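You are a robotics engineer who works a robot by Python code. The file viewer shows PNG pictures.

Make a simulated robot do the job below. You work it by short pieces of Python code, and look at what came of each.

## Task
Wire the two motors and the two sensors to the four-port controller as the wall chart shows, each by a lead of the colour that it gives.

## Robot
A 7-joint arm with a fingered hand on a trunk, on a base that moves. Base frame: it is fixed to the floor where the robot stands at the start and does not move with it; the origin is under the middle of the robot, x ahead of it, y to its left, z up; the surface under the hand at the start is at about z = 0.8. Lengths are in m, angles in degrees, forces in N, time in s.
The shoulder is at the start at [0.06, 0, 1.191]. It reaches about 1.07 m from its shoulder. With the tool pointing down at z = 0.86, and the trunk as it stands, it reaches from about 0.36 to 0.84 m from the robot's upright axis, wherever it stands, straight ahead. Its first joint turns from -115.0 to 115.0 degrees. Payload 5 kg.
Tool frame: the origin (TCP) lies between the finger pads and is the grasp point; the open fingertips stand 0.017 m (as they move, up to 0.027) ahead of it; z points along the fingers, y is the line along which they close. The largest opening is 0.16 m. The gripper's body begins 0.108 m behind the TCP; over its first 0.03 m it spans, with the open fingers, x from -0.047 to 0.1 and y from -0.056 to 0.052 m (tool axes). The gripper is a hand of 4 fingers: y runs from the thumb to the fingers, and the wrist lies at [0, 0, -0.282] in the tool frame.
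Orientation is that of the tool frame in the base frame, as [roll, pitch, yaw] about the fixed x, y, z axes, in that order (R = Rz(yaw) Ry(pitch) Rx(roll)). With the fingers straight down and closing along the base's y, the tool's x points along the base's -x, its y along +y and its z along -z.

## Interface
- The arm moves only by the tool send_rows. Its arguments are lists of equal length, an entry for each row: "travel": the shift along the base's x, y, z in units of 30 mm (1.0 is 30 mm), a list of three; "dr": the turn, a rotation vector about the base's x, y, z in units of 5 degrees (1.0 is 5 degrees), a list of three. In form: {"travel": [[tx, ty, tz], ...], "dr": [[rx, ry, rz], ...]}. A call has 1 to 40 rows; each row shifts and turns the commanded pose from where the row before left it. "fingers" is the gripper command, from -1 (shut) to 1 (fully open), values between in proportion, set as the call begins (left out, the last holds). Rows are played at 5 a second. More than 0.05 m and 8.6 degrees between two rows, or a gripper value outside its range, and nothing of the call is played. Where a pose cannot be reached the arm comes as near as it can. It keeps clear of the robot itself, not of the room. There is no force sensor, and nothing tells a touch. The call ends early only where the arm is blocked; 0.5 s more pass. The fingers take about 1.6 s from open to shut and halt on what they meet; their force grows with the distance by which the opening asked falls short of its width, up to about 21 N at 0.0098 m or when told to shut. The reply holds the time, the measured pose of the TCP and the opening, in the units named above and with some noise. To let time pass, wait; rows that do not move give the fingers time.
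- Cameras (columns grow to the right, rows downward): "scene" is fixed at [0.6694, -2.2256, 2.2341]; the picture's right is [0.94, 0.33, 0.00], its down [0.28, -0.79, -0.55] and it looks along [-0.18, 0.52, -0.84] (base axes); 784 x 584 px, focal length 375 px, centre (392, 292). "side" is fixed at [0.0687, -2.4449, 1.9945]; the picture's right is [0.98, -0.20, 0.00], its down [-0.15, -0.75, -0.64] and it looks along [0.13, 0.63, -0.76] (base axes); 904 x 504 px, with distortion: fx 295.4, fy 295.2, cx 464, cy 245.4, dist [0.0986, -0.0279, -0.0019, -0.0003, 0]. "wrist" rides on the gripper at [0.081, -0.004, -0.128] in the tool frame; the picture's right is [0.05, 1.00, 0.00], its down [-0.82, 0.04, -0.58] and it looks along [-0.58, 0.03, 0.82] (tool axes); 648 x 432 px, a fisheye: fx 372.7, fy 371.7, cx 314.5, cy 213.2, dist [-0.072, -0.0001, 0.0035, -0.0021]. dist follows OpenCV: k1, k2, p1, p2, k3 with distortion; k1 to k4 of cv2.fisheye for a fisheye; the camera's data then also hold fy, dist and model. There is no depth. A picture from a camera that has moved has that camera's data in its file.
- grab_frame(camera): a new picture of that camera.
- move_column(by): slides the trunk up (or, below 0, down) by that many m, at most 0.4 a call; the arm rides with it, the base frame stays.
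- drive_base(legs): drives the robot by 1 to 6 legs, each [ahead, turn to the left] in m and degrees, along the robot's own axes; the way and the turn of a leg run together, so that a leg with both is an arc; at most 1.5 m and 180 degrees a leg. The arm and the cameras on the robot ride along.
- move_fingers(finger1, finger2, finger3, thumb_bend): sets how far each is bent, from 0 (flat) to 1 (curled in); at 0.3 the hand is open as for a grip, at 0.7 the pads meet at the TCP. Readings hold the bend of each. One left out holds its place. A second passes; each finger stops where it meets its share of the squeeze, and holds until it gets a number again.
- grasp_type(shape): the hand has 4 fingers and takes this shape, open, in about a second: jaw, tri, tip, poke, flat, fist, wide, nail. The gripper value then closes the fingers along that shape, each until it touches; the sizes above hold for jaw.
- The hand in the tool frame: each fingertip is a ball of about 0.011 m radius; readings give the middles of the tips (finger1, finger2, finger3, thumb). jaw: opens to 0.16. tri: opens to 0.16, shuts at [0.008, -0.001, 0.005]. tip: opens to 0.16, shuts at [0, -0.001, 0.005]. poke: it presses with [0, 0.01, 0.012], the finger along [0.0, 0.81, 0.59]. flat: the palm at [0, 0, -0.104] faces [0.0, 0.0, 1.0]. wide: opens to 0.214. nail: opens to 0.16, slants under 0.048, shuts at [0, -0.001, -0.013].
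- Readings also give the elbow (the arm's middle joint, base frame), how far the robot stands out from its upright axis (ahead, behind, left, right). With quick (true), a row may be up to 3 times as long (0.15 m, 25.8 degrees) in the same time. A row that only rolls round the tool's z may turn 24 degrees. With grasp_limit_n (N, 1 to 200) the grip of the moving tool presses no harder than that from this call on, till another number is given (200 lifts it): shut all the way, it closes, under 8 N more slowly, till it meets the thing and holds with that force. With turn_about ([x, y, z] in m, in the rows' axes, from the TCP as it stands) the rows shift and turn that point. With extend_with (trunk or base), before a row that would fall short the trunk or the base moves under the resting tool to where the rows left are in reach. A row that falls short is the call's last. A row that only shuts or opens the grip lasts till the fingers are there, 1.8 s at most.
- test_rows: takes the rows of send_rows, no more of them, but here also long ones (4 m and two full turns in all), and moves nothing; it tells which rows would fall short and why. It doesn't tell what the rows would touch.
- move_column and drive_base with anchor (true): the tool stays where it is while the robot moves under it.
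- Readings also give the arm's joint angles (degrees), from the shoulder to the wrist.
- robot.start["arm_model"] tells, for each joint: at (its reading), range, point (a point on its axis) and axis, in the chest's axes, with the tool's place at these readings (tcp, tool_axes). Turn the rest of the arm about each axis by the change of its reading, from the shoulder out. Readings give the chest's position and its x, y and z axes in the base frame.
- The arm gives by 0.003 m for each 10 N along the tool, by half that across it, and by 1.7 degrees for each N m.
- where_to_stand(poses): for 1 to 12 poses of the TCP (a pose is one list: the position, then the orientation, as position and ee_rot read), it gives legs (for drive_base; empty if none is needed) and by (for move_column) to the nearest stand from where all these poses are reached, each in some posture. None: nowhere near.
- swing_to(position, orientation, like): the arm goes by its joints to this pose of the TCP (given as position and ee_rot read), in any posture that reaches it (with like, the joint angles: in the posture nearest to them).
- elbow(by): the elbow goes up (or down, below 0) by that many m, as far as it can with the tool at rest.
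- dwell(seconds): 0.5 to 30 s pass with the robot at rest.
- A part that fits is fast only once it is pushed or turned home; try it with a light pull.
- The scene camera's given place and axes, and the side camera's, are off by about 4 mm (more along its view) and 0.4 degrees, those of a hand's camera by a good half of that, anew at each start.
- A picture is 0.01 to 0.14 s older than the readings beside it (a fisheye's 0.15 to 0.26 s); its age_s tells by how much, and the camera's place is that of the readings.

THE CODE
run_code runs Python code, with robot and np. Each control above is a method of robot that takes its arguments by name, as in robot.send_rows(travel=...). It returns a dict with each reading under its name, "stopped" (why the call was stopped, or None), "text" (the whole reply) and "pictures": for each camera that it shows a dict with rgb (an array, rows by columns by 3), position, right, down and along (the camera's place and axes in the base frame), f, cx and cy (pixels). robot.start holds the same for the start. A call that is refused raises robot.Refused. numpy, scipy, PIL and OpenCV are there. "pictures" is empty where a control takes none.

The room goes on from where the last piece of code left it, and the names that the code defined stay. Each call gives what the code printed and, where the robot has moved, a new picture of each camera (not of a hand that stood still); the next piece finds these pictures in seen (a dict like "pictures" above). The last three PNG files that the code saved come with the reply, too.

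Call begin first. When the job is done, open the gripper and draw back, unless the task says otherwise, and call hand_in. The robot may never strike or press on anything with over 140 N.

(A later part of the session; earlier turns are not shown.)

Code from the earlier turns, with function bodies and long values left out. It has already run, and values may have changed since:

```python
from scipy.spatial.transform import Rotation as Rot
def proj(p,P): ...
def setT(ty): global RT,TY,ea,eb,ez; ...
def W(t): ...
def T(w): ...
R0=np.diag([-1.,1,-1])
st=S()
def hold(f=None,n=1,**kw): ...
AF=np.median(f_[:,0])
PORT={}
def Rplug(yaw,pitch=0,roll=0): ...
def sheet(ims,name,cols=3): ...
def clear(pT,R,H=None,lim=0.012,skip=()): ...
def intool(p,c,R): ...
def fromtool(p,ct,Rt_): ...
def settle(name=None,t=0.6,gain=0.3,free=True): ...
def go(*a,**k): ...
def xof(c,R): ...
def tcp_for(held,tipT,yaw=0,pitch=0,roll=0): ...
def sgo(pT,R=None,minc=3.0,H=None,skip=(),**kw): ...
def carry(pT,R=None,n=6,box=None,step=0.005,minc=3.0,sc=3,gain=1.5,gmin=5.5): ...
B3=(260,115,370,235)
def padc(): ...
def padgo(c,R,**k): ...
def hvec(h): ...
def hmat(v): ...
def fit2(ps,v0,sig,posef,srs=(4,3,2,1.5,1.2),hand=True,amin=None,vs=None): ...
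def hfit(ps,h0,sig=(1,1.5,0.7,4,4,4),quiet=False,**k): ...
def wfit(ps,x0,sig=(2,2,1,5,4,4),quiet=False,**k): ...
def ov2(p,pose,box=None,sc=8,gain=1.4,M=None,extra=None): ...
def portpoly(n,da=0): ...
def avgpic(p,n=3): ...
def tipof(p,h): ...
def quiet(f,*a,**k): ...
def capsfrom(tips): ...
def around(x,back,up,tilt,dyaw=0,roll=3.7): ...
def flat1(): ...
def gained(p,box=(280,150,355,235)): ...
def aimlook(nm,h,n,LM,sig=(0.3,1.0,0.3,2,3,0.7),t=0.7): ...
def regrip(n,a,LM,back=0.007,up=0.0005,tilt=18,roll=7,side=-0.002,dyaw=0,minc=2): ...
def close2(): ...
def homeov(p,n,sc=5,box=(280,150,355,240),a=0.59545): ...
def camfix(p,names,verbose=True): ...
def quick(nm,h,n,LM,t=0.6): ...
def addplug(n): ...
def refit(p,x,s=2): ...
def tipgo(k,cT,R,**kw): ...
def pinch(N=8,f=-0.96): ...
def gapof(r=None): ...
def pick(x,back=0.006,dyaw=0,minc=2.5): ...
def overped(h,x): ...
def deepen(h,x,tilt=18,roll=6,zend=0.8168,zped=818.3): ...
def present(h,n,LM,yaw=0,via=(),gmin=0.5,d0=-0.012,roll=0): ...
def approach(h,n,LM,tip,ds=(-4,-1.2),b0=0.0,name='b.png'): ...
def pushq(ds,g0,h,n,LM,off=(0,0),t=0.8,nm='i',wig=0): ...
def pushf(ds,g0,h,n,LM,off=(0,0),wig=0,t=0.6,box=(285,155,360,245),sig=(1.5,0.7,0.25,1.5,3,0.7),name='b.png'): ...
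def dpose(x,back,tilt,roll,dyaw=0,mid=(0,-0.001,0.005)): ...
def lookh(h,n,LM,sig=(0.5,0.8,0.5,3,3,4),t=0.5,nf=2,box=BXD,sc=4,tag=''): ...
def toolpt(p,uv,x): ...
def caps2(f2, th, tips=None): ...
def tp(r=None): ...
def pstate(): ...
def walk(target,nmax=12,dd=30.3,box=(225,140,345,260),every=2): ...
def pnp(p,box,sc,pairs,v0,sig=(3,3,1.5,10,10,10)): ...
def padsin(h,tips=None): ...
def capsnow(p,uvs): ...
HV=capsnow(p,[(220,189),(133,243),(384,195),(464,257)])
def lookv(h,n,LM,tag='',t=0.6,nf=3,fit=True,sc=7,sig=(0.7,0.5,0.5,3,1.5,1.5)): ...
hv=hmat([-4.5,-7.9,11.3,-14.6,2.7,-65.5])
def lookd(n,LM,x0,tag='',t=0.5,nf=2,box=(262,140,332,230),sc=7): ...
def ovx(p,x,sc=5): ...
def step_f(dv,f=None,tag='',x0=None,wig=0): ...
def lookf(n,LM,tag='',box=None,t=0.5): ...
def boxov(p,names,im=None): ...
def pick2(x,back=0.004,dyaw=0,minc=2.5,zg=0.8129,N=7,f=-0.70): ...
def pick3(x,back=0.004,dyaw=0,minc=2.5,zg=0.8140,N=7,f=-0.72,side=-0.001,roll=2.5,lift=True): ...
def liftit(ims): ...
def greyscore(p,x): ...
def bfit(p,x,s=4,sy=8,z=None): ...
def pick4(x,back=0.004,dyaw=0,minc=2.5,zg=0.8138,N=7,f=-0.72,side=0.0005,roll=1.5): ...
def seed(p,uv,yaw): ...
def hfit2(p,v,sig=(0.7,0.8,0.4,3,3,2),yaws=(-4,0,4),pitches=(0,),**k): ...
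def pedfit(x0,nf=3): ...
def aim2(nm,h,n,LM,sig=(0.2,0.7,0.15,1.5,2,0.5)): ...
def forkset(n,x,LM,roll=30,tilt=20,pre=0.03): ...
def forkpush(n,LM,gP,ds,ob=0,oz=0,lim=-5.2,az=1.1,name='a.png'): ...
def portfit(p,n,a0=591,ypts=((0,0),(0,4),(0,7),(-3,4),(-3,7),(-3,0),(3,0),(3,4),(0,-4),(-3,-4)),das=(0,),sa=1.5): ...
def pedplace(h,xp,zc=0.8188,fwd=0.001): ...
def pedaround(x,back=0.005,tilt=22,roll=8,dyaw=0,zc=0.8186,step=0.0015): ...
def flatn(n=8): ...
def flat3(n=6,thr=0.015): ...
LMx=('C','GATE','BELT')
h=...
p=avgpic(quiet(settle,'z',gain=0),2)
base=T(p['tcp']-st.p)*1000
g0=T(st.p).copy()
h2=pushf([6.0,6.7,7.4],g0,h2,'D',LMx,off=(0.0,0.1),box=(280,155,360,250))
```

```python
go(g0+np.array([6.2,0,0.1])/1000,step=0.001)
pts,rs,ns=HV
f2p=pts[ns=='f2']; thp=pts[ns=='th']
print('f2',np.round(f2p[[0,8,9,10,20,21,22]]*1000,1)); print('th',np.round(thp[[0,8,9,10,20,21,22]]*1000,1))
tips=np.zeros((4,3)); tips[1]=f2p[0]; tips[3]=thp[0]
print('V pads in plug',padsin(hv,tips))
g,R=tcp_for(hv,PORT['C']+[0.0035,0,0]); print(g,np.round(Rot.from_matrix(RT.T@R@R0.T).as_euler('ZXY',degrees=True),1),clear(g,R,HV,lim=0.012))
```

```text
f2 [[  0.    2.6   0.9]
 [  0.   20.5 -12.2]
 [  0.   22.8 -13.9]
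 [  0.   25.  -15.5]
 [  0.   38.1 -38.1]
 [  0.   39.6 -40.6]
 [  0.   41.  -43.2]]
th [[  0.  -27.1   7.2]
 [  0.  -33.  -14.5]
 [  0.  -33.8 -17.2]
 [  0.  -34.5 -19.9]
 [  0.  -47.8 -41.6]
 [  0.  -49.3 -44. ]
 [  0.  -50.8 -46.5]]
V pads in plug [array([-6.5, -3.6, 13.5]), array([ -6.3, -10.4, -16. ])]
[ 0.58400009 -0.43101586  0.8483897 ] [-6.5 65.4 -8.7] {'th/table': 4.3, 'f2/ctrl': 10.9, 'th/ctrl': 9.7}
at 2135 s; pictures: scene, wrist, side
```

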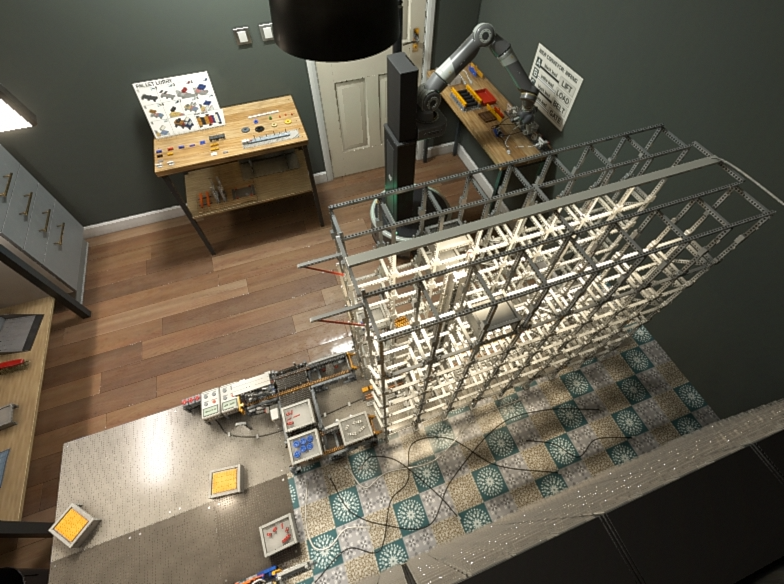

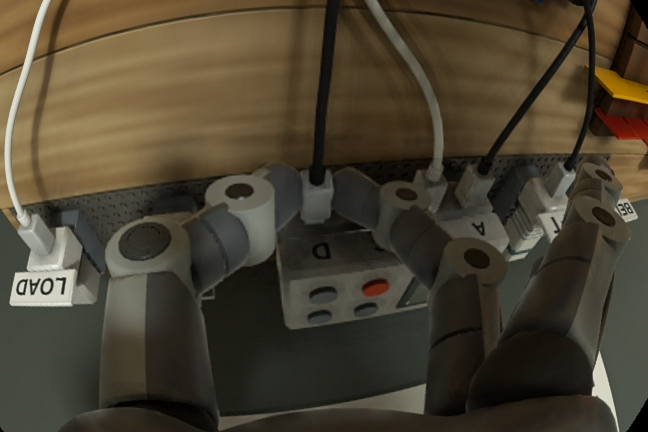

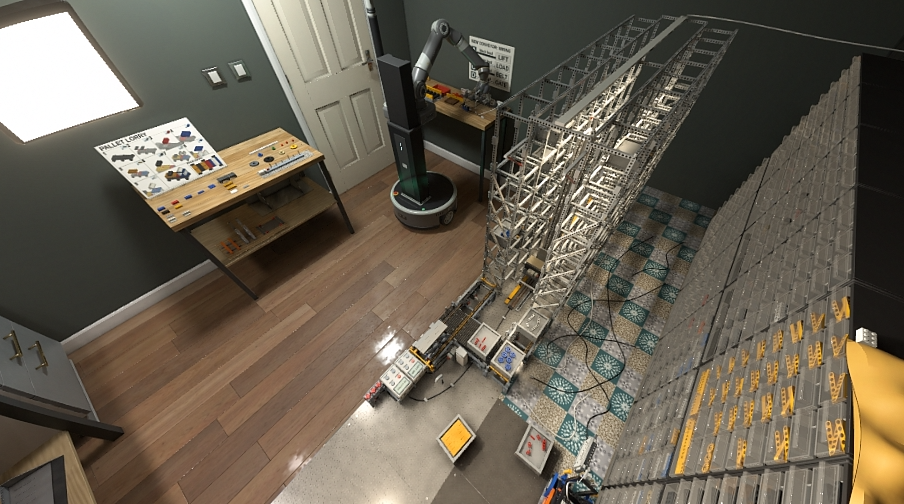

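```python
hold(-0.76,3,grasp_limit_n=200); print(tp())
p=avgpic(quiet(settle,'r',gain=0),2); camfix(p,LMx,False); xD=portfit(p,'D',a0=591.3,ypts=((0,0),(0,4),(-3,2),(3,2)))
im1=ov2(gained(p),(W(xD[:3]/1000),Rplug(*xD[3:])),box=(280,150,360,245),sc=6,gain=1.0,extra=[portpoly('D')])
go(T(st.p)+[-0.004,0,0.028],step=0.005)
p=avgpic(quiet(settle,'r',gain=0.5),3); camfix(p,LMx,True); xD=portfit(p,'D',a0=591.3,ypts=((0,0),(0,4),(-3,2),(3,2)))
c=proj(p,W(xD[:3]/1000)).astype(int); bx=(c[0]-40,c[1]-47,c[0]+40,c[1]+48)
sheet([im1,ov2(gained(p),(W(xD[:3]/1000),Rplug(*xD[3:])),box=bx,sc=6,gain=1.0,extra=[portpoly('D')])],'b.png',2)
```

```text
f2 [20.3  5.8] th [-22.1   4.7] dist 42.4 ang 1.5 bend [0.01, 0.65, 0.02, 0.66]
  s 121 [ 591.7 -453.2  837.1    0.8   -0.2   -0.1] tip [4.4 0.4 0.1]
  s 88 [ 591.8 -453.6  836.6    5.5    2.3    2.6] tip [4.4 1.7 0.4]
  s 85 [ 591.9 -453.   835.9   -1.8    5.4   -1.1] tip [ 4.5 -0.2  0.8]
   cam shift [ 0.08 -0.09  0.12] true-cmd [0.1  0.3  0.03] ['GATE']
  s 148 [ 590.  -453.6  836.3    0.2   -0.3   -1.8] tip [ 2.7 -0.1 -0.7]
  s 134 [ 589.7 -453.4  835.6   -0.3    1.9   -2.2] tip [ 2.4 -0.1 -0.7]
  s 122 [ 590.3 -453.6  836.6    0.2   -1.5   -1.7] tip [ 3.  -0.1 -0.8]
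at 2139 s; pictures: scene, wrist, side, b.png
```

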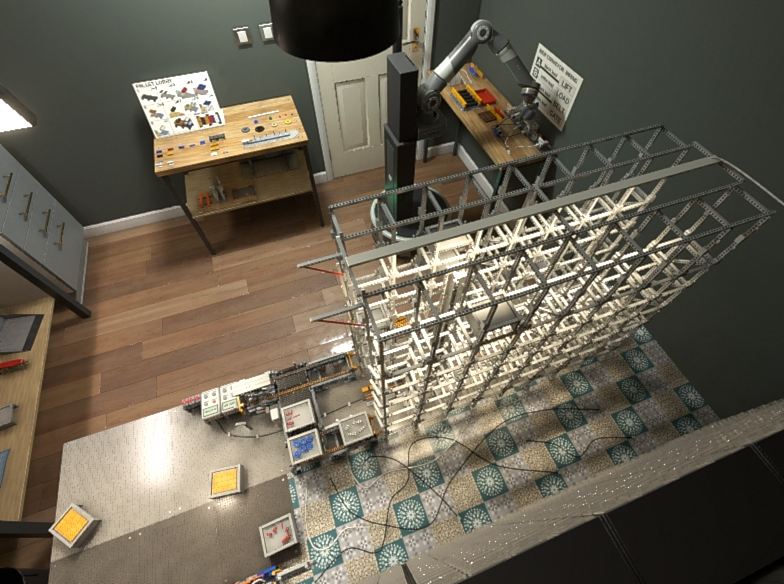

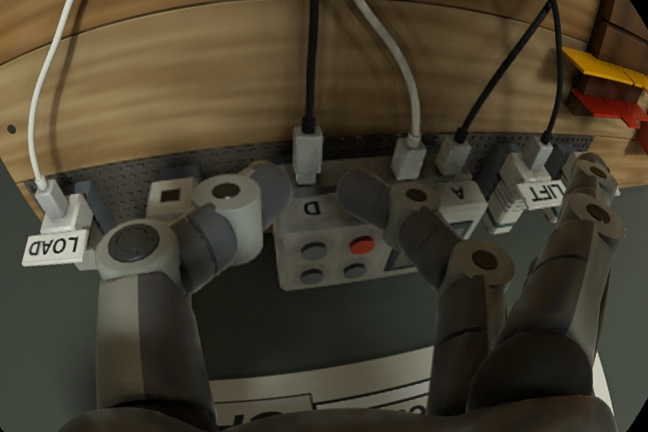

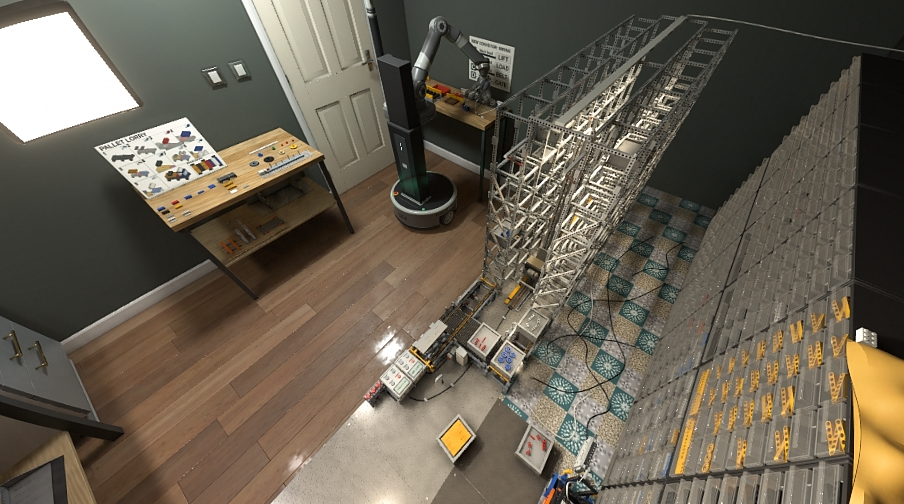

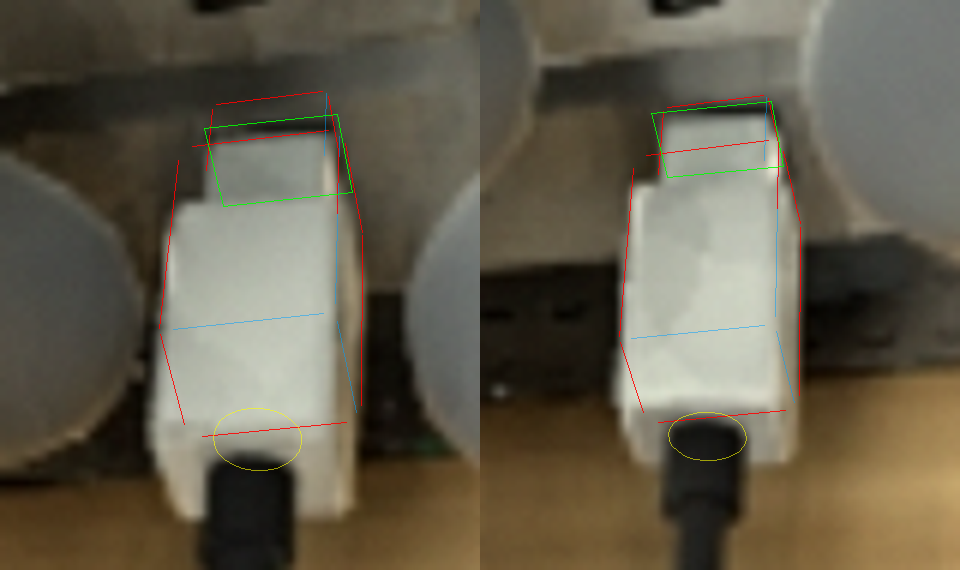

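```python
def droopfit(p,n,pts=(10,14,18,22,26),deps=(1.5,2.5,3.5),yws=(0,)):
    q=gained(p); res=[]
    for pt in pts:
        for dep in deps:
          for yw in yws:
            Rp=Rplug(yw,pt); c=T(W(PORT[n]+[dep/1000,0,0.0])-Rp@np.array([0.01895,0,0]))*1000
            x=wfit([q],np.r_[c,yw,pt,0],sig=(1,0.5,0.6,2,2.5,2.5),amin=AF-0.001,srs=(3,2,1.5,1.2),quiet=True); res.append((fit2.n/(fit2.med+0.1),x))
    res.sort(key=lambda r:-r[0])
    for s,x in res[:4]: print('  s %.0f'%s,np.round(x,1),'tip',np.round((T(W(x[:3]/1000)+Rplug(*x[3:])@np.array([0.01895,0,0]))-PORT[n])*1000,1))
    return res[0][1]
xD=droopfit(p,'D')
ov2(gained(p),(W(xD[:3]/1000),Rplug(*xD[3:])),box=bx,sc=7,gain=1.0,extra=[portpoly('D')]).save('b.png')
```

```text
s 173 [ 587.5 -453.2  833.9   -2.4   10.    -2. ] tip [-0.1 -0.5  0.2]
  s 173 [ 589.8 -453.1  833.5   -1.6    8.1   -3.3] tip [ 2.3 -0.2 -0.8]
  s 163 [ 589.6 -453.1  833.7   -1.5    7.8   -3.3] tip [ 2.1 -0.2 -0.7]
  s 152 [ 589.3 -452.9  832.6   -3.1   13.8   -3. ] tip [ 1.4 -0.5  0.2]
at 2139 s; pictures: b.png
```

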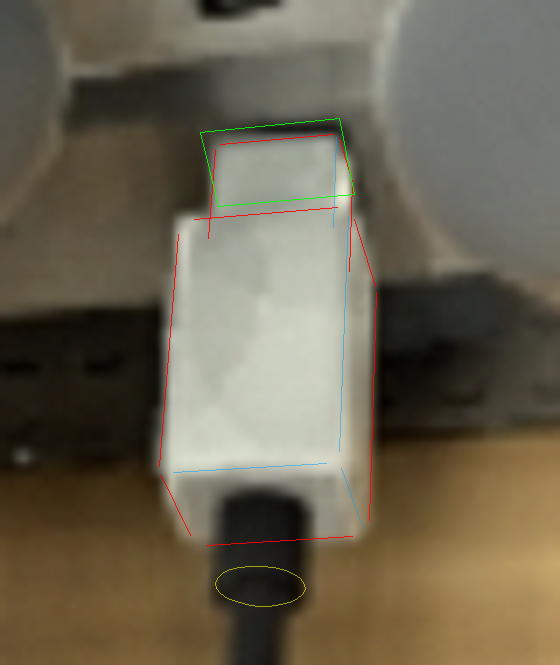

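```python
pA=p; xD=np.array([588.9,-453.1,833.0,-2.4,12,-2])
def droopgo(x,back=0.006,tilt=21,roll=9.5,dz=0.0,step=0.003):
    c,Rh=around(x,back,0,tilt,roll=roll); t=np.array(st.last['fingertips']); mid=np.array([0,(t[1,1]-0.011+t[3,1]+0.012)/2,0.005])
    c=c-[0,0.0005,0]+[0,0,dz]; sgo(c-T(Rh@mid),Rh,step=step,astep=3,minc=2)
flat3(2)
c,Rh=around(xD,0.006,0,12,roll=9.5); print(clear(c-T(Rh@[0,0,0.005]),Rh,capsfrom(st.last['fingertips']),lim=0.008))
c,Rh=around(xD,0.006,0,8,roll=9.5); print(clear(c-T(Rh@[0,0,0.005]),Rh,capsfrom(st.last['fingertips']),lim=0.008))
for tl in (18,21):
    c,Rh=around(xD,0.006,0,tl,roll=9.5); print(tl,clear(c-T(Rh@[0,0,0.005]),Rh,capsfrom(st.last['fingertips']),lim=0.008))
```

```text
[0.01, 0.65, 0.0, 0.65]
w 0.1364 bend [0.01, 0.65, 0.0, 0.65] tips [[0.0294, 0.1249, -0.0143], [0.0, 0.0203, 0.0058], [-0.0299, 0.1259, -0.016], [0.0001, -0.0221, 0.0047]] None
{'f3/LIFTlab': 3.0, 'f2/plB': 6.8}
{'f3/LIFTlab': 1.7, 'f2/plB': 6.7}
18 {'f3/LIFTlab': 5.4, 'f2/plB': 7.0}
21 {'f3/LIFTlab': 6.8, 'f2/plB': 7.1}
at 2141 s; pictures: scene, wrist, side
```

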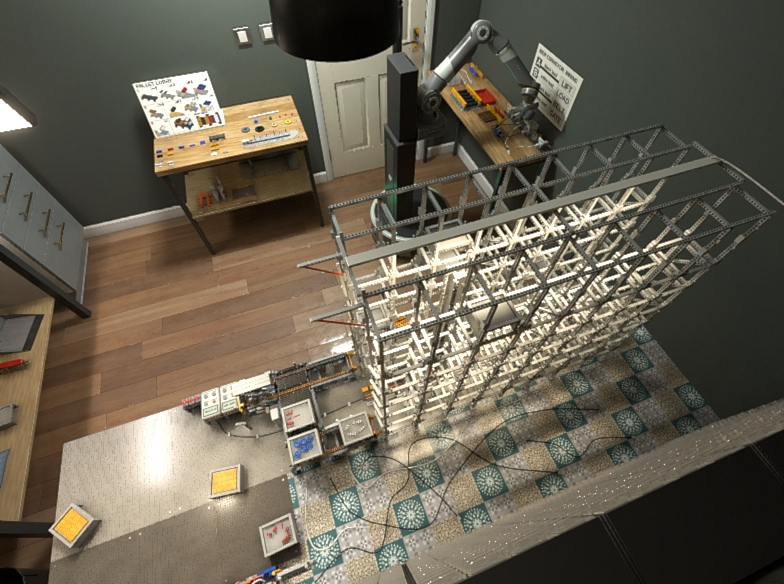

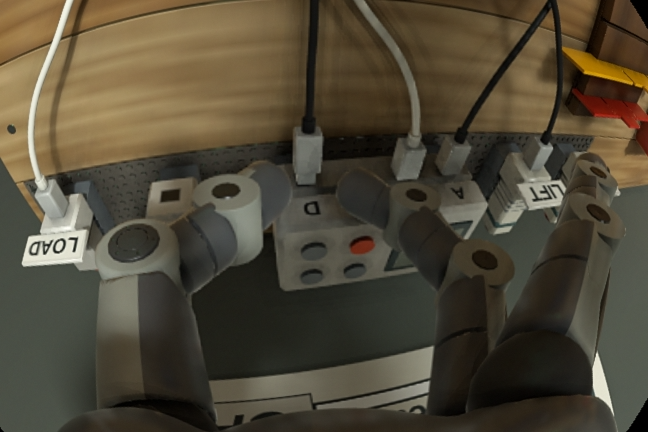

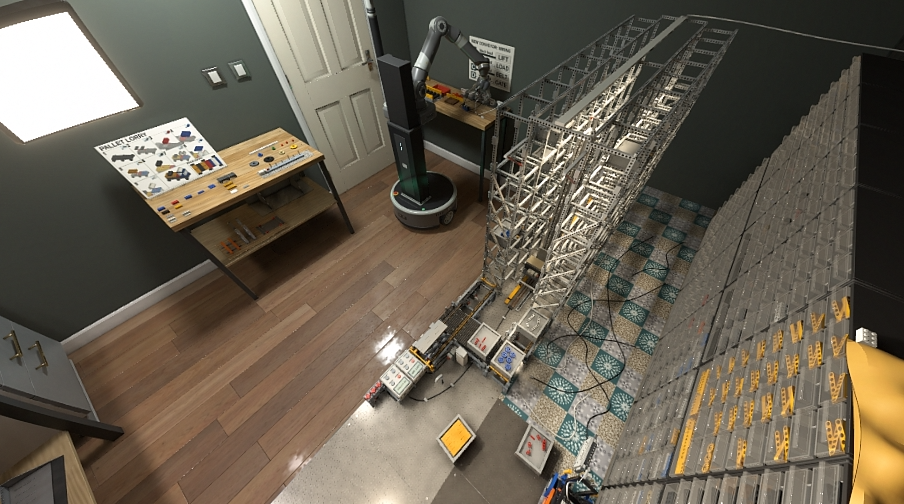

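```python
droopgo(xD,tilt=19,dz=0.018,step=0.005)
pB=avgpic(quiet(settle,'r',gain=0.3),3); camfix(pB,LMx,True)
x2=wfit([gained(pA),gained(pB)],xD,sig=(1.5,0.5,1.5,2,3,2.5),amin=AF-0.001,srs=(3,2,1.5,1.2)); print('tip',np.round((T(W(x2[:3]/1000)+Rplug(*x2[3:])@np.array([0.01895,0,0]))-PORT['D'])*1000,1))
def ovw(p,x,n,sc=6,w=40,hh=47):
    c=proj(p,W(np.array(x[:3])/1000)).astype(int); return ov2(gained(p),(W(np.array(x[:3])/1000),Rplug(*x[3:])),box=(c[0]-w,c[1]-hh,c[0]+w,c[1]+hh),sc=sc,gain=1.0,extra=[portpoly(n)])
sheet([ovw(pA,x2,'D'),ovw(pB,x2,'D')],'b.png',2)
```

```text
cam shift [ 0.09 -0.13  0.27] true-cmd [-0.43  0.26  0.26] ['GATE']
world abz,yaw,pitch,roll [ 587.9  -452.95  833.75   -3.16   11.76   -1.87] sd [0.39 0.07 0.33 0.29 1.   0.87] n 92 med 0.28
tip [ 0.1 -0.5  0.7]
at 2143 s; pictures: scene, wrist, side, b.png
```

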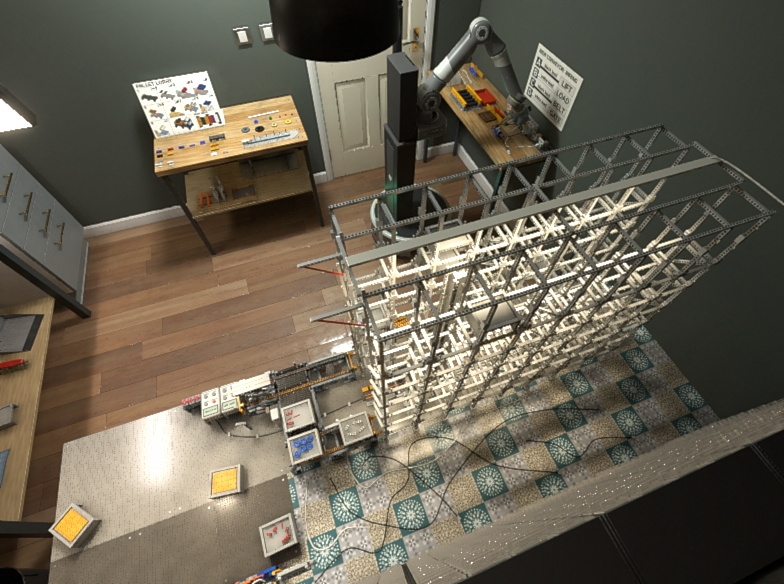

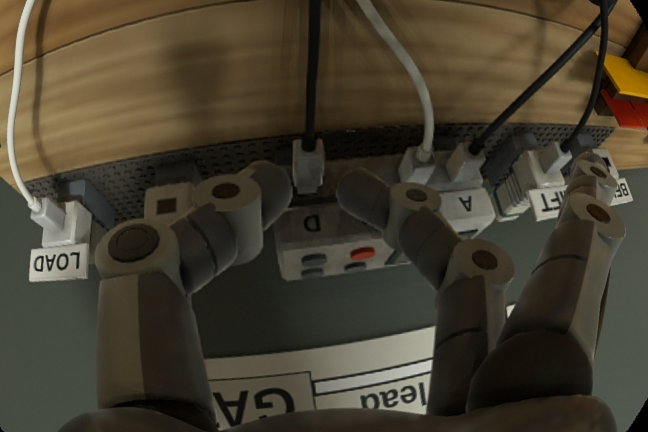

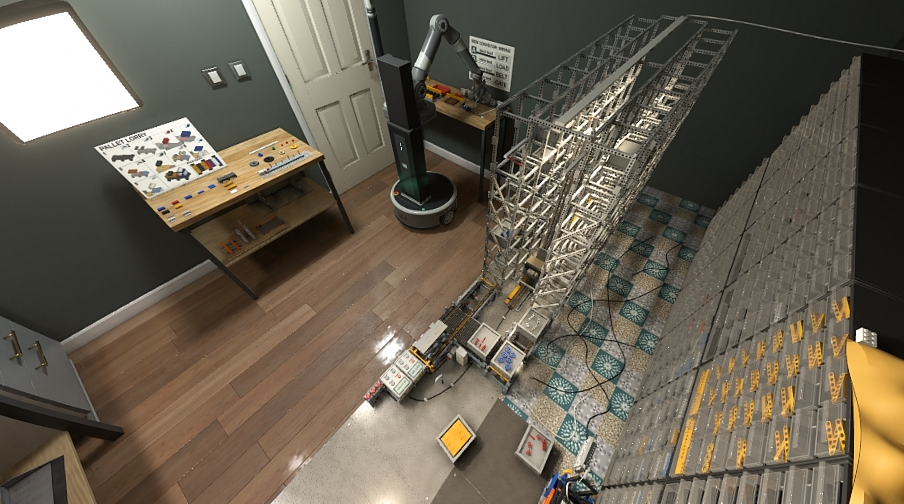

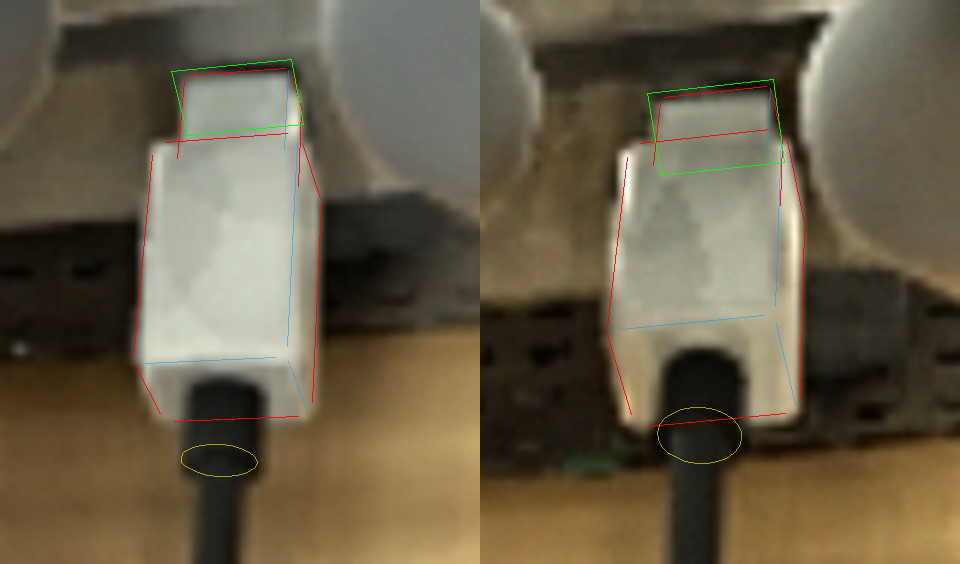

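```python
xD=np.array([588.4,-453.0,833.3,-3.0,11,-1.5])
droopgo(xD,tilt=19,dz=0.006,step=0.003,roll=8.5); droopgo(xD,tilt=19,dz=0.0,step=0.002,roll=8.5)
pC=avgpic(quiet(settle,'r',gain=0),3); camfix(pC,LMx,True)
x2=wfit([gained(pC)],xD,sig=(0.7,0.6,0.7,2,1.5,2.5),amin=AF-0.001,srs=(3,2,1.5,1.2)); hh=intool(pC,W(x2[:3]/1000),Rplug(*x2[3:])); print(np.round(hvec(hh),1),*padsin(hh))
sheet([ovw(pC,x2,'D',w=50)],'b.png',1)
```

```text
clear {'f3/LIFTlab': 7.2}
clear {'f3/LIFTlab': 3.5, 'f2/plB': 6.6}
   cam shift [-0. -0. -0.] true-cmd [-1.18  0.8   1.27] []
world abz,yaw,pitch,roll [ 588.04 -453.05  833.36   -2.59   11.22   -1.83] sd [0.6  0.07 0.34 0.31 1.01 0.88] n 40 med 0.14
[ -5.9  -1.4   8.3 -18.7   0.2 -10.2] [-6.3 21.3  4.3] [ -6.9 -20.6  -2.2]
at 2146 s; pictures: scene, wrist, side, b.png
```

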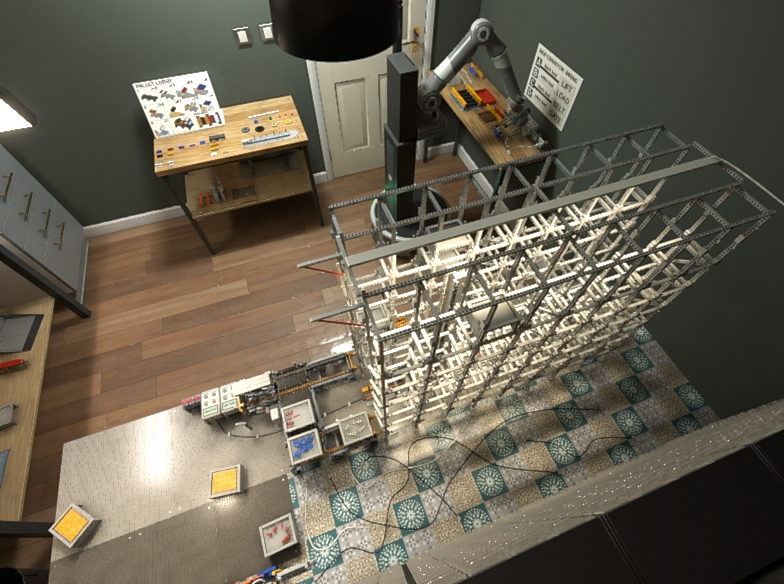

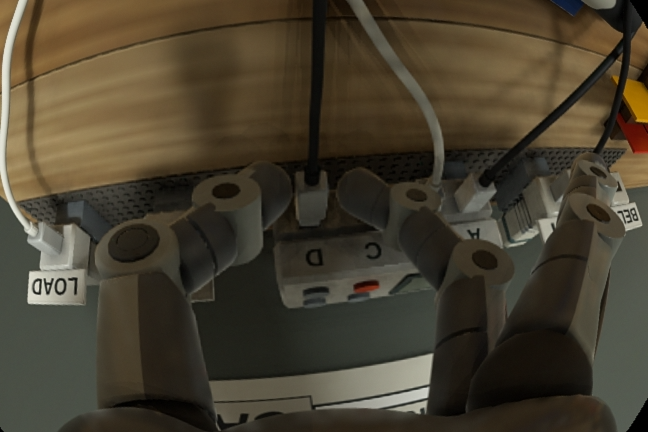

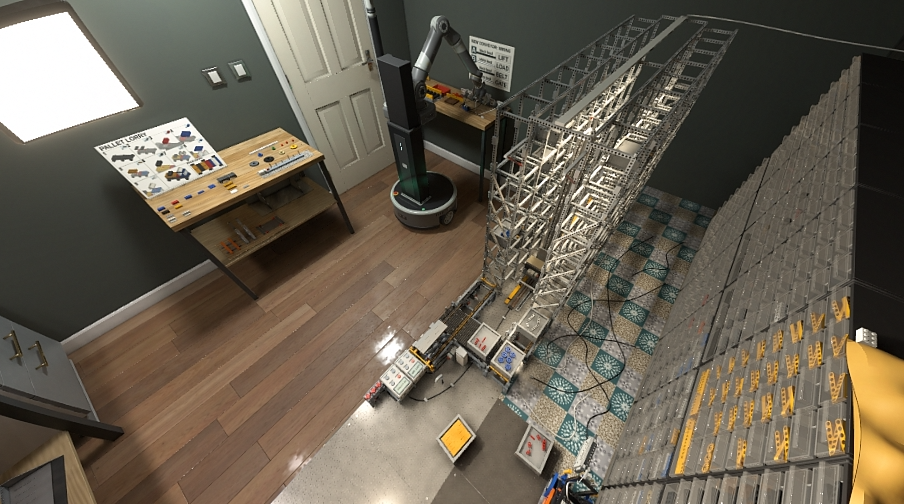

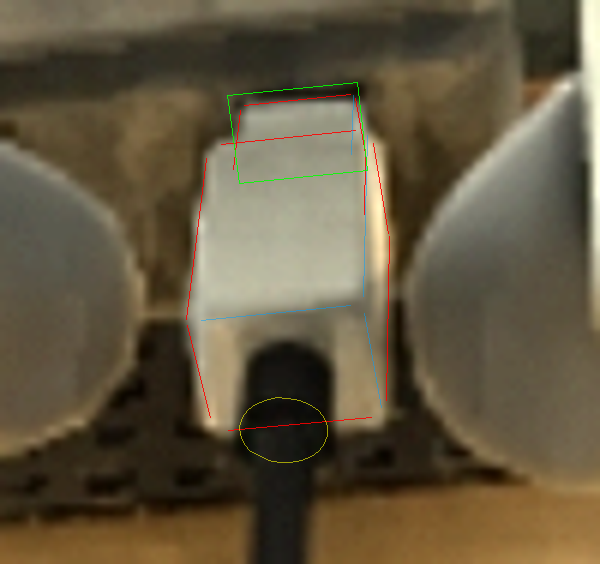

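```python
c=padc()+np.array([0.0003,-0.0006,-0.0007]); Rn=Rot.from_euler('z',4,degrees=True).as_matrix()@st.R
t=np.array(st.last['fingertips']); t[2]=[-0.03,0.112,-0.004]; print(clear(c-T(Rn@[0,0,0.005]),Rn,capsfrom(t),lim=0.008))
padgo(c,Rn,step=0.001,astep=2,minc=2)
pinch(9); print('gap',gapof())
hold(None,1,grasp_limit_n=13); flat3(3)
p=avgpic(quiet(settle,'r',gain=0),3); h=hfit2(p,[-6,0,7.5,-18.7,0,-9],sig=(0.8,0.8,0.5,3,3,2),pitches=(-3,0,3),amin=AF-0.001)
print(np.round(xof(*fromtool(p,*h)),1),np.round((tipof(p,h)-PORT['D'])*1000,1))
ov2(gained(p),fromtool(p,*h),box=(275,150,365,245),sc=6,gain=1.0,extra=[portpoly('D')]).save('b.png')
```

```text
{'f3/ctrl': -2.6}
clear {'f3/LIFTlab': 3.5, 'f2/plB': 6.6}
w 0.011 bend [0.13, 0.69, 0.14, 0.67] tips [[0.0298, 0.1105, -0.0037], [-0.0004, 0.0135, 0.0059], [-0.0308, 0.1093, -0.0024], [0.0, -0.0167, 0.0049]] None
w 0.1202 bend [0.09, 0.68, 0.03, 0.67] tips [[0.0297, 0.1155, -0.0061], [-0.0001, 0.0146, 0.0059], [-0.0301, 0.1226, -0.013], [0.0, -0.0167, 0.0049]] None
gap 7.3
[0.01, 0.68, 0.0, 0.67]
w 0.1321 bend [0.01, 0.68, 0.0, 0.67] tips [[0.0297, 0.1266, -0.0156], [-0.0001, 0.0146, 0.0059], [-0.0303, 0.1262, -0.0154], [0.0, -0.0167, 0.0049]] None
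h [ -6.6  -0.1   7.1 -15.4  -4.   -9.6] n 24 med 0.10 pads [-7.6 14.1  1.8] [ -5.8 -16.8  -2.5]
[ 589.5 -452.7  833.7   -3.6   13.8   -0.2] [ 1.6 -0.4  1.3]
at 2157 s; pictures: scene, wrist, side, b.png
```

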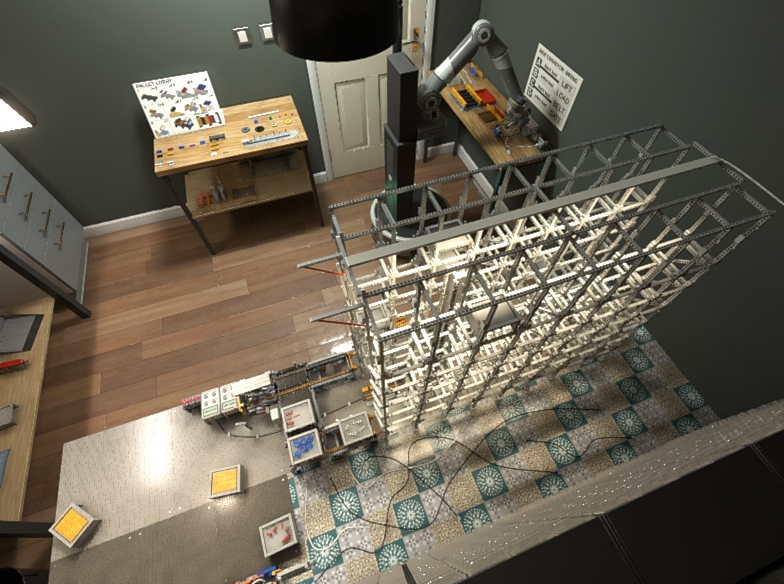

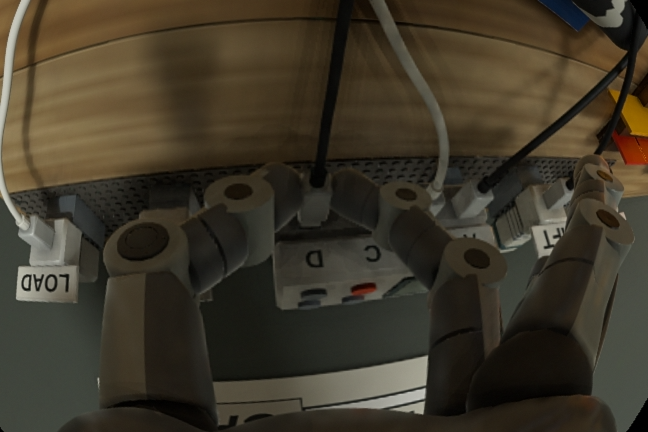

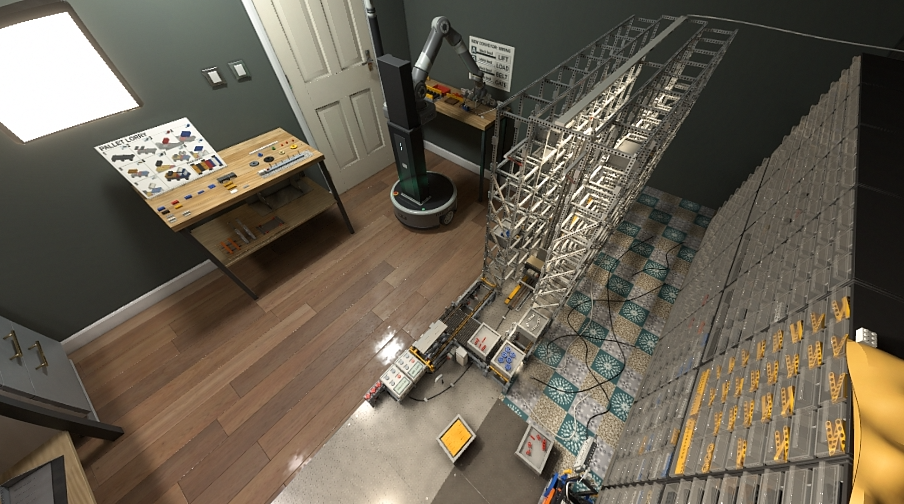

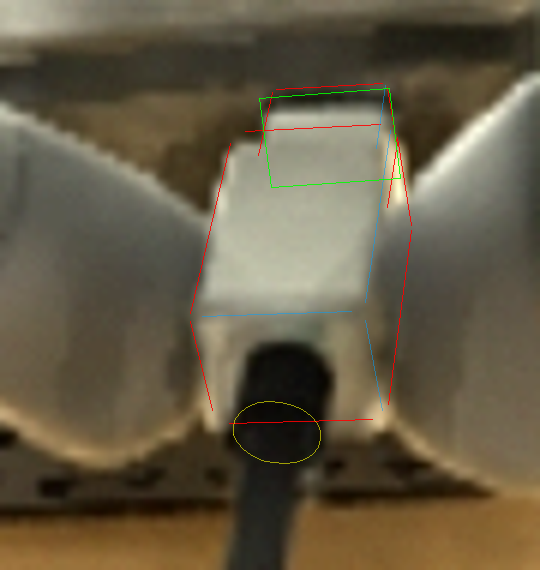

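```python
go(T(st.p)+[-0.006,0,-0.0012],step=0.001)
h=hmat([-6.3,-0.1,7.3,-18.5,-3.5,-9.6])
g,R=tcp_for(h,PORT['D']+[-0.008,0,0.002],roll=1.5); carry(g,R,n=2,box=B3,gmin=4,minc=2,step=0.002)
p=avgpic(quiet(settle,'r',gain=0.5),3); camfix(p,LMx,True); h=hfit2(p,hvec(h),sig=(0.8,0.8,0.5,3,3,2),pitches=(-3,0,3),amin=AF-0.001)
print(np.round(xof(*fromtool(p,*h)),1),np.round((tipof(p,h)-PORT['D'])*1000,1))
ov2(gained(p),fromtool(p,*h),box=(275,150,365,245),sc=6,gain=1.0,extra=[portpoly('D')]).save('b.png')
```

```text
gaps [np.float64(7.3), np.float64(7.3)] [-0.0001  0.0146  0.0059] [ 0.     -0.0167  0.0049]
   cam shift [-0. -0. -0.] true-cmd [0.56 0.23 0.77] []
h [ -6.   -1.2   7.3 -18.2  -8.8  -8.7] n 25 med 0.06 pads [-8.4 14.6  1.7] [ -4.  -16.2  -2.1]
[ 580.2 -454.   840.1   -5.2   -0.9    2.3] [-7.2 -2.3  2.9]
at 2162 s; pictures: scene, wrist, side, b.png
```

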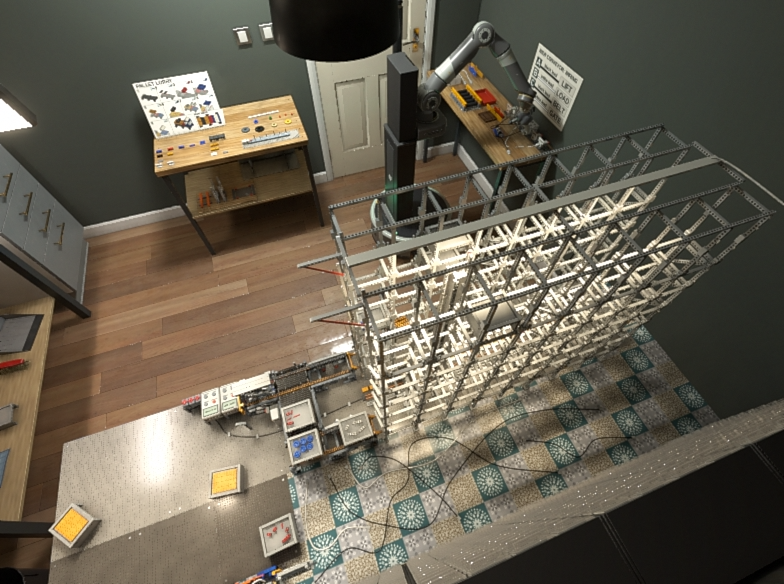

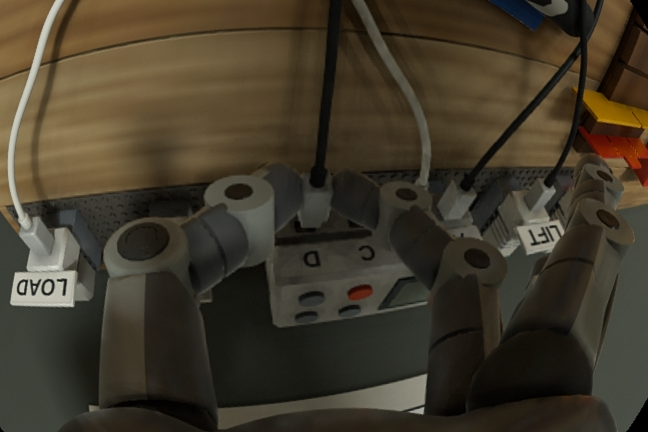

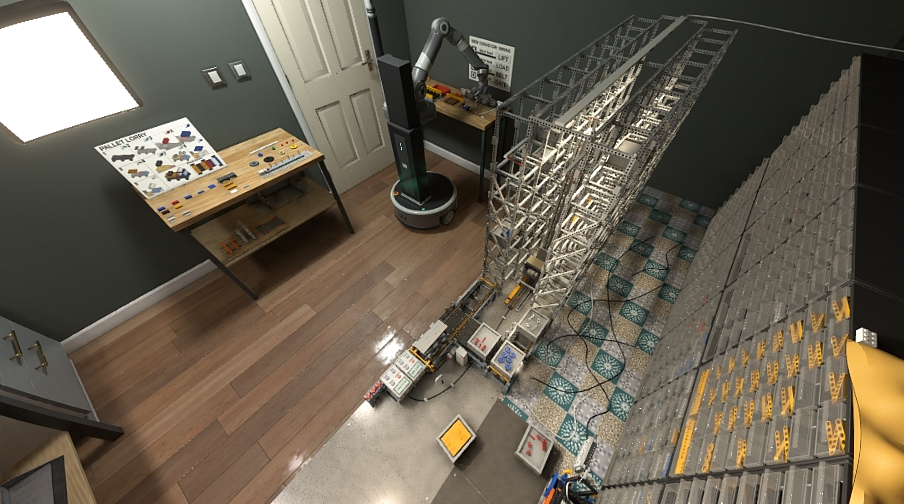

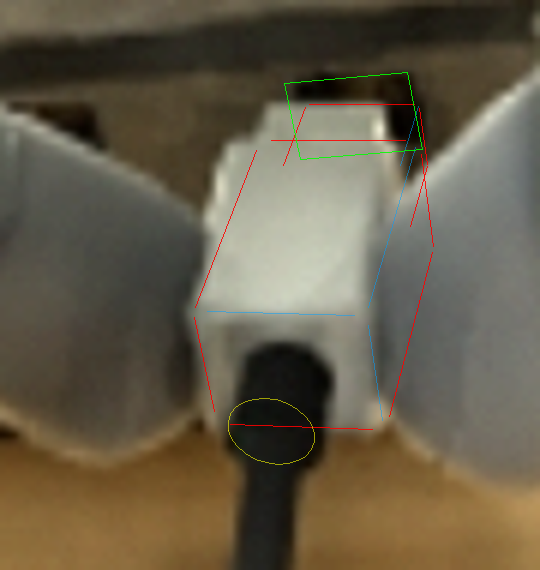

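```python
h=hfit([gained(p)],hmat([-6.0,-0.1,7.3,-18.4,-4.0,-9.0]),sig=(0.4,0.4,0.3,1.5,1.0,1.5),amin=AF-0.001,srs=(1.5,1.2))
g,R=tcp_for(h,PORT['D']+[-0.006,0,0.0],roll=1.0); go(g-T(p['tcp']-st.p),R,step=0.001,astep=2)
ims=[]
p,h,rel=aim2('l',h,'D',LMx,sig=(0.2,0.4,0.15,1.0,0.8,0.5)); ims.append(aimlook.im)
for d in (-3,-1.3):
    go(T(st.p)+(np.array([d,0,0.0])-rel)/1000,step=0.001)
    p,h,rel=aim2('l',h,'D',LMx,sig=(0.2,0.4,0.15,1.0,0.8,0.5)); ims.append(aimlook.im); print(camfix.used)
sheet(ims,'b.png',3)
```

```text
hand xyz,pitch,yaw,roll [ -5.88  -0.     7.24 -18.74  -3.37  -8.23] sd [0.19 0.07 0.27 0.34 0.3  1.26] n 28 med 0.19
l true-cmd [-0.38  1.85  1.11] h [ -5.8   0.    7.2 -18.7  -3.2  -8.1] tip [-6.96  1.62  0.45] ypr [-0.   0.2  1.3] port {'L': (-0.22, 113), 'R': (0.21, 123), 'T': (0.3, 93)}
   rel [-6.96  1.62  0.15]
l true-cmd [-0.36  2.42 -0.26] h [ -5.8   0.3   7.2 -18.8  -2.7  -8.1] tip [-3.02  1.01 -1.02] ypr [0.5 0.3 1.3] port {'L': (0.73, 75), 'R': (1.17, 86), 'T': (-0.37, 47)}
   rel [-3.02  0.06 -0.65]
[]
l true-cmd [-1.76  0.98  1.2 ] h [ -5.8   0.1   7.2 -18.8  -3.   -8. ] tip [-2.7  -0.72  1.05] ypr [0.2 0.1 1.4] port {'L': (0.43, 37), 'R': (-1.36, 12), 'T': (0.04, 43)}
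   rel [-2.7  -0.72  1.01]
[]
at 2167 s; pictures: scene, wrist, side, b.png
```

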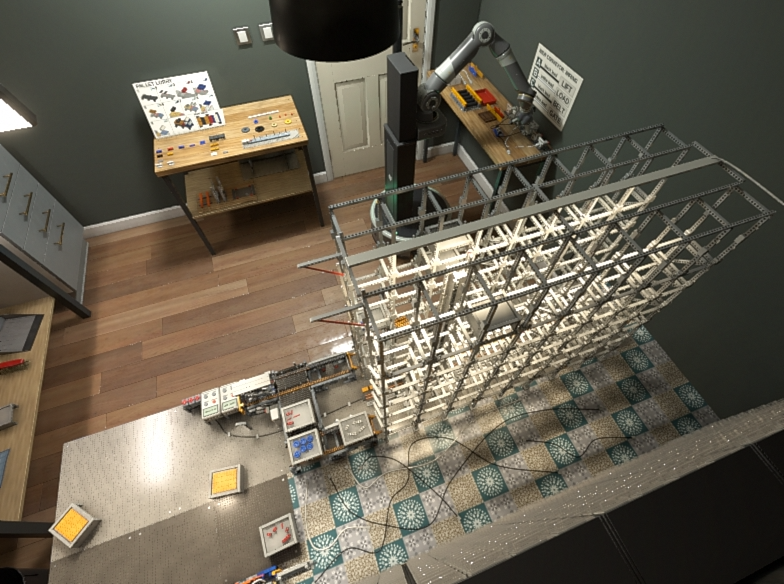

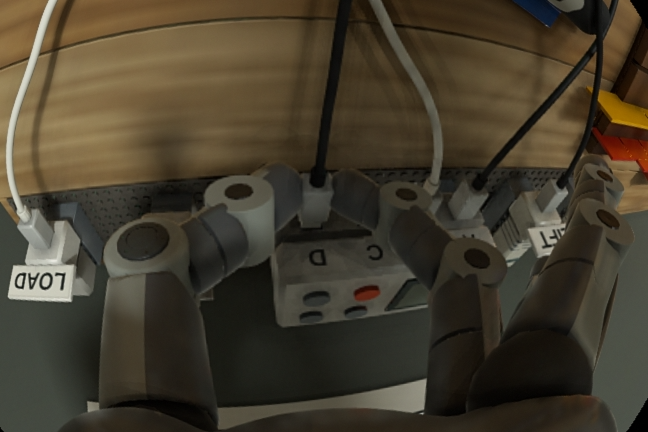

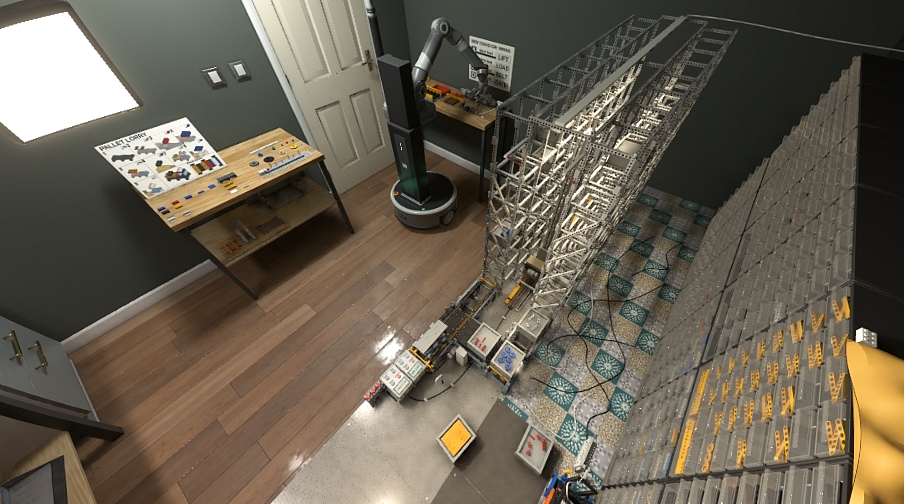

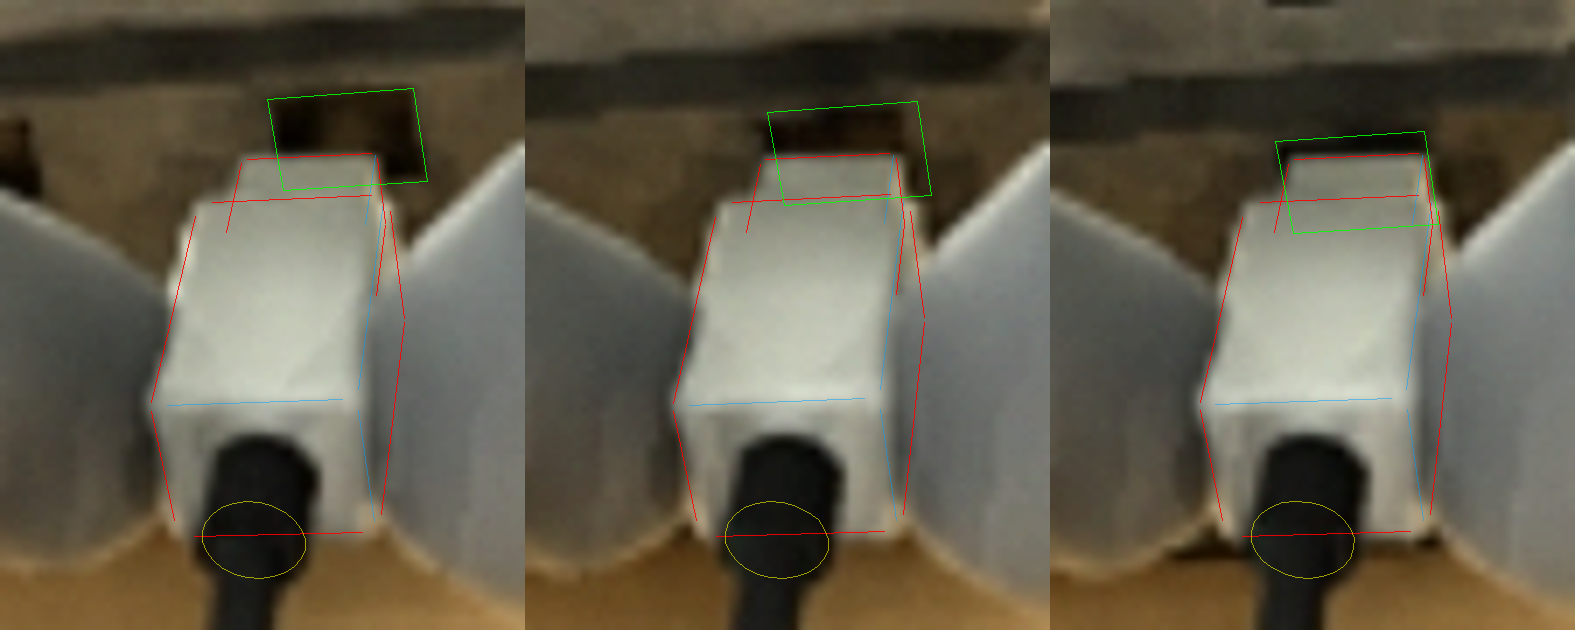

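```python
ps=[quiet(settle,'z',gain=0,t=0.5) for k in range(3)]; base=np.mean([T(p['meas']-st.p) for p in ps],0)*1000; print(base)
st.p=st.p+W(base/1000); g0=T(st.p).copy()
SG=(1.0,0.5,0.2,1.0,1.5,0.5)
h2=pushf([1.8,3.4,4.8],g0,h,'D',LMx,off=(0.3,-0.4),box=(275,155,360,250),sig=SG,name='a.png')
h2=pushf([5.8,6.6,7.4],g0,h,'D',LMx,off=(0.3,-0.3),wig=0.8,box=(275,155,360,250),sig=SG)
```

```text
[-1.75431497  0.97271513  1.20068465]
1.8 give [ 0.8  0.8 -1.6] tip(h) [-0.1  0.4 -0.9] tip(fit) [-0.2  0.8 -0.9] ypr [1.  0.2 1.3] h [-5.8  0.3  7.2] gap 7.3
3.4 give [ 0.4 -0.3 -1.2] tip(h) [ 1.1 -0.7 -0.6] tip(fit) [ 1.2 -0.3 -0.2] ypr [0.8 0.8 1.3] h [-6.   0.4  7.1] gap 6.6
4.8 give [ 0.4 -1.3 -0.5] tip(h) [ 2.5 -1.7  0.1] tip(fit) [ 2.5 -1.1  0.4] ypr [0.9 0.6 1.3] h [-5.9  0.5  7.1] gap 6.6
5.8 give [ 1.3 -0.1 -2.1] tip(h) [ 4.4 -0.5 -1.3] tip(fit) [ 4.1  0.6 -1.1] ypr [1.9 0.8 1.3] h [-5.6  0.7  7.2] gap 6.6
6.6 give [ 0.2 -0.2 -1.2] tip(h) [ 4.1 -0.6 -0.4] tip(fit) [ 3.8  0.3 -0.1] ypr [1.5 1.  1.3] h [-5.7  0.6  7.2] gap 6.6
7.4 give [-0.8 -0.3 -0.8] tip(h) [ 3.9 -0.7 -0.1] tip(fit) [4.1 0.  0.5] ypr [1.2 1.3 1.3] h [-6.   0.6  7.1] gap 6.6
at 2180 s; pictures: scene, wrist, side, a.png, b.png
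```

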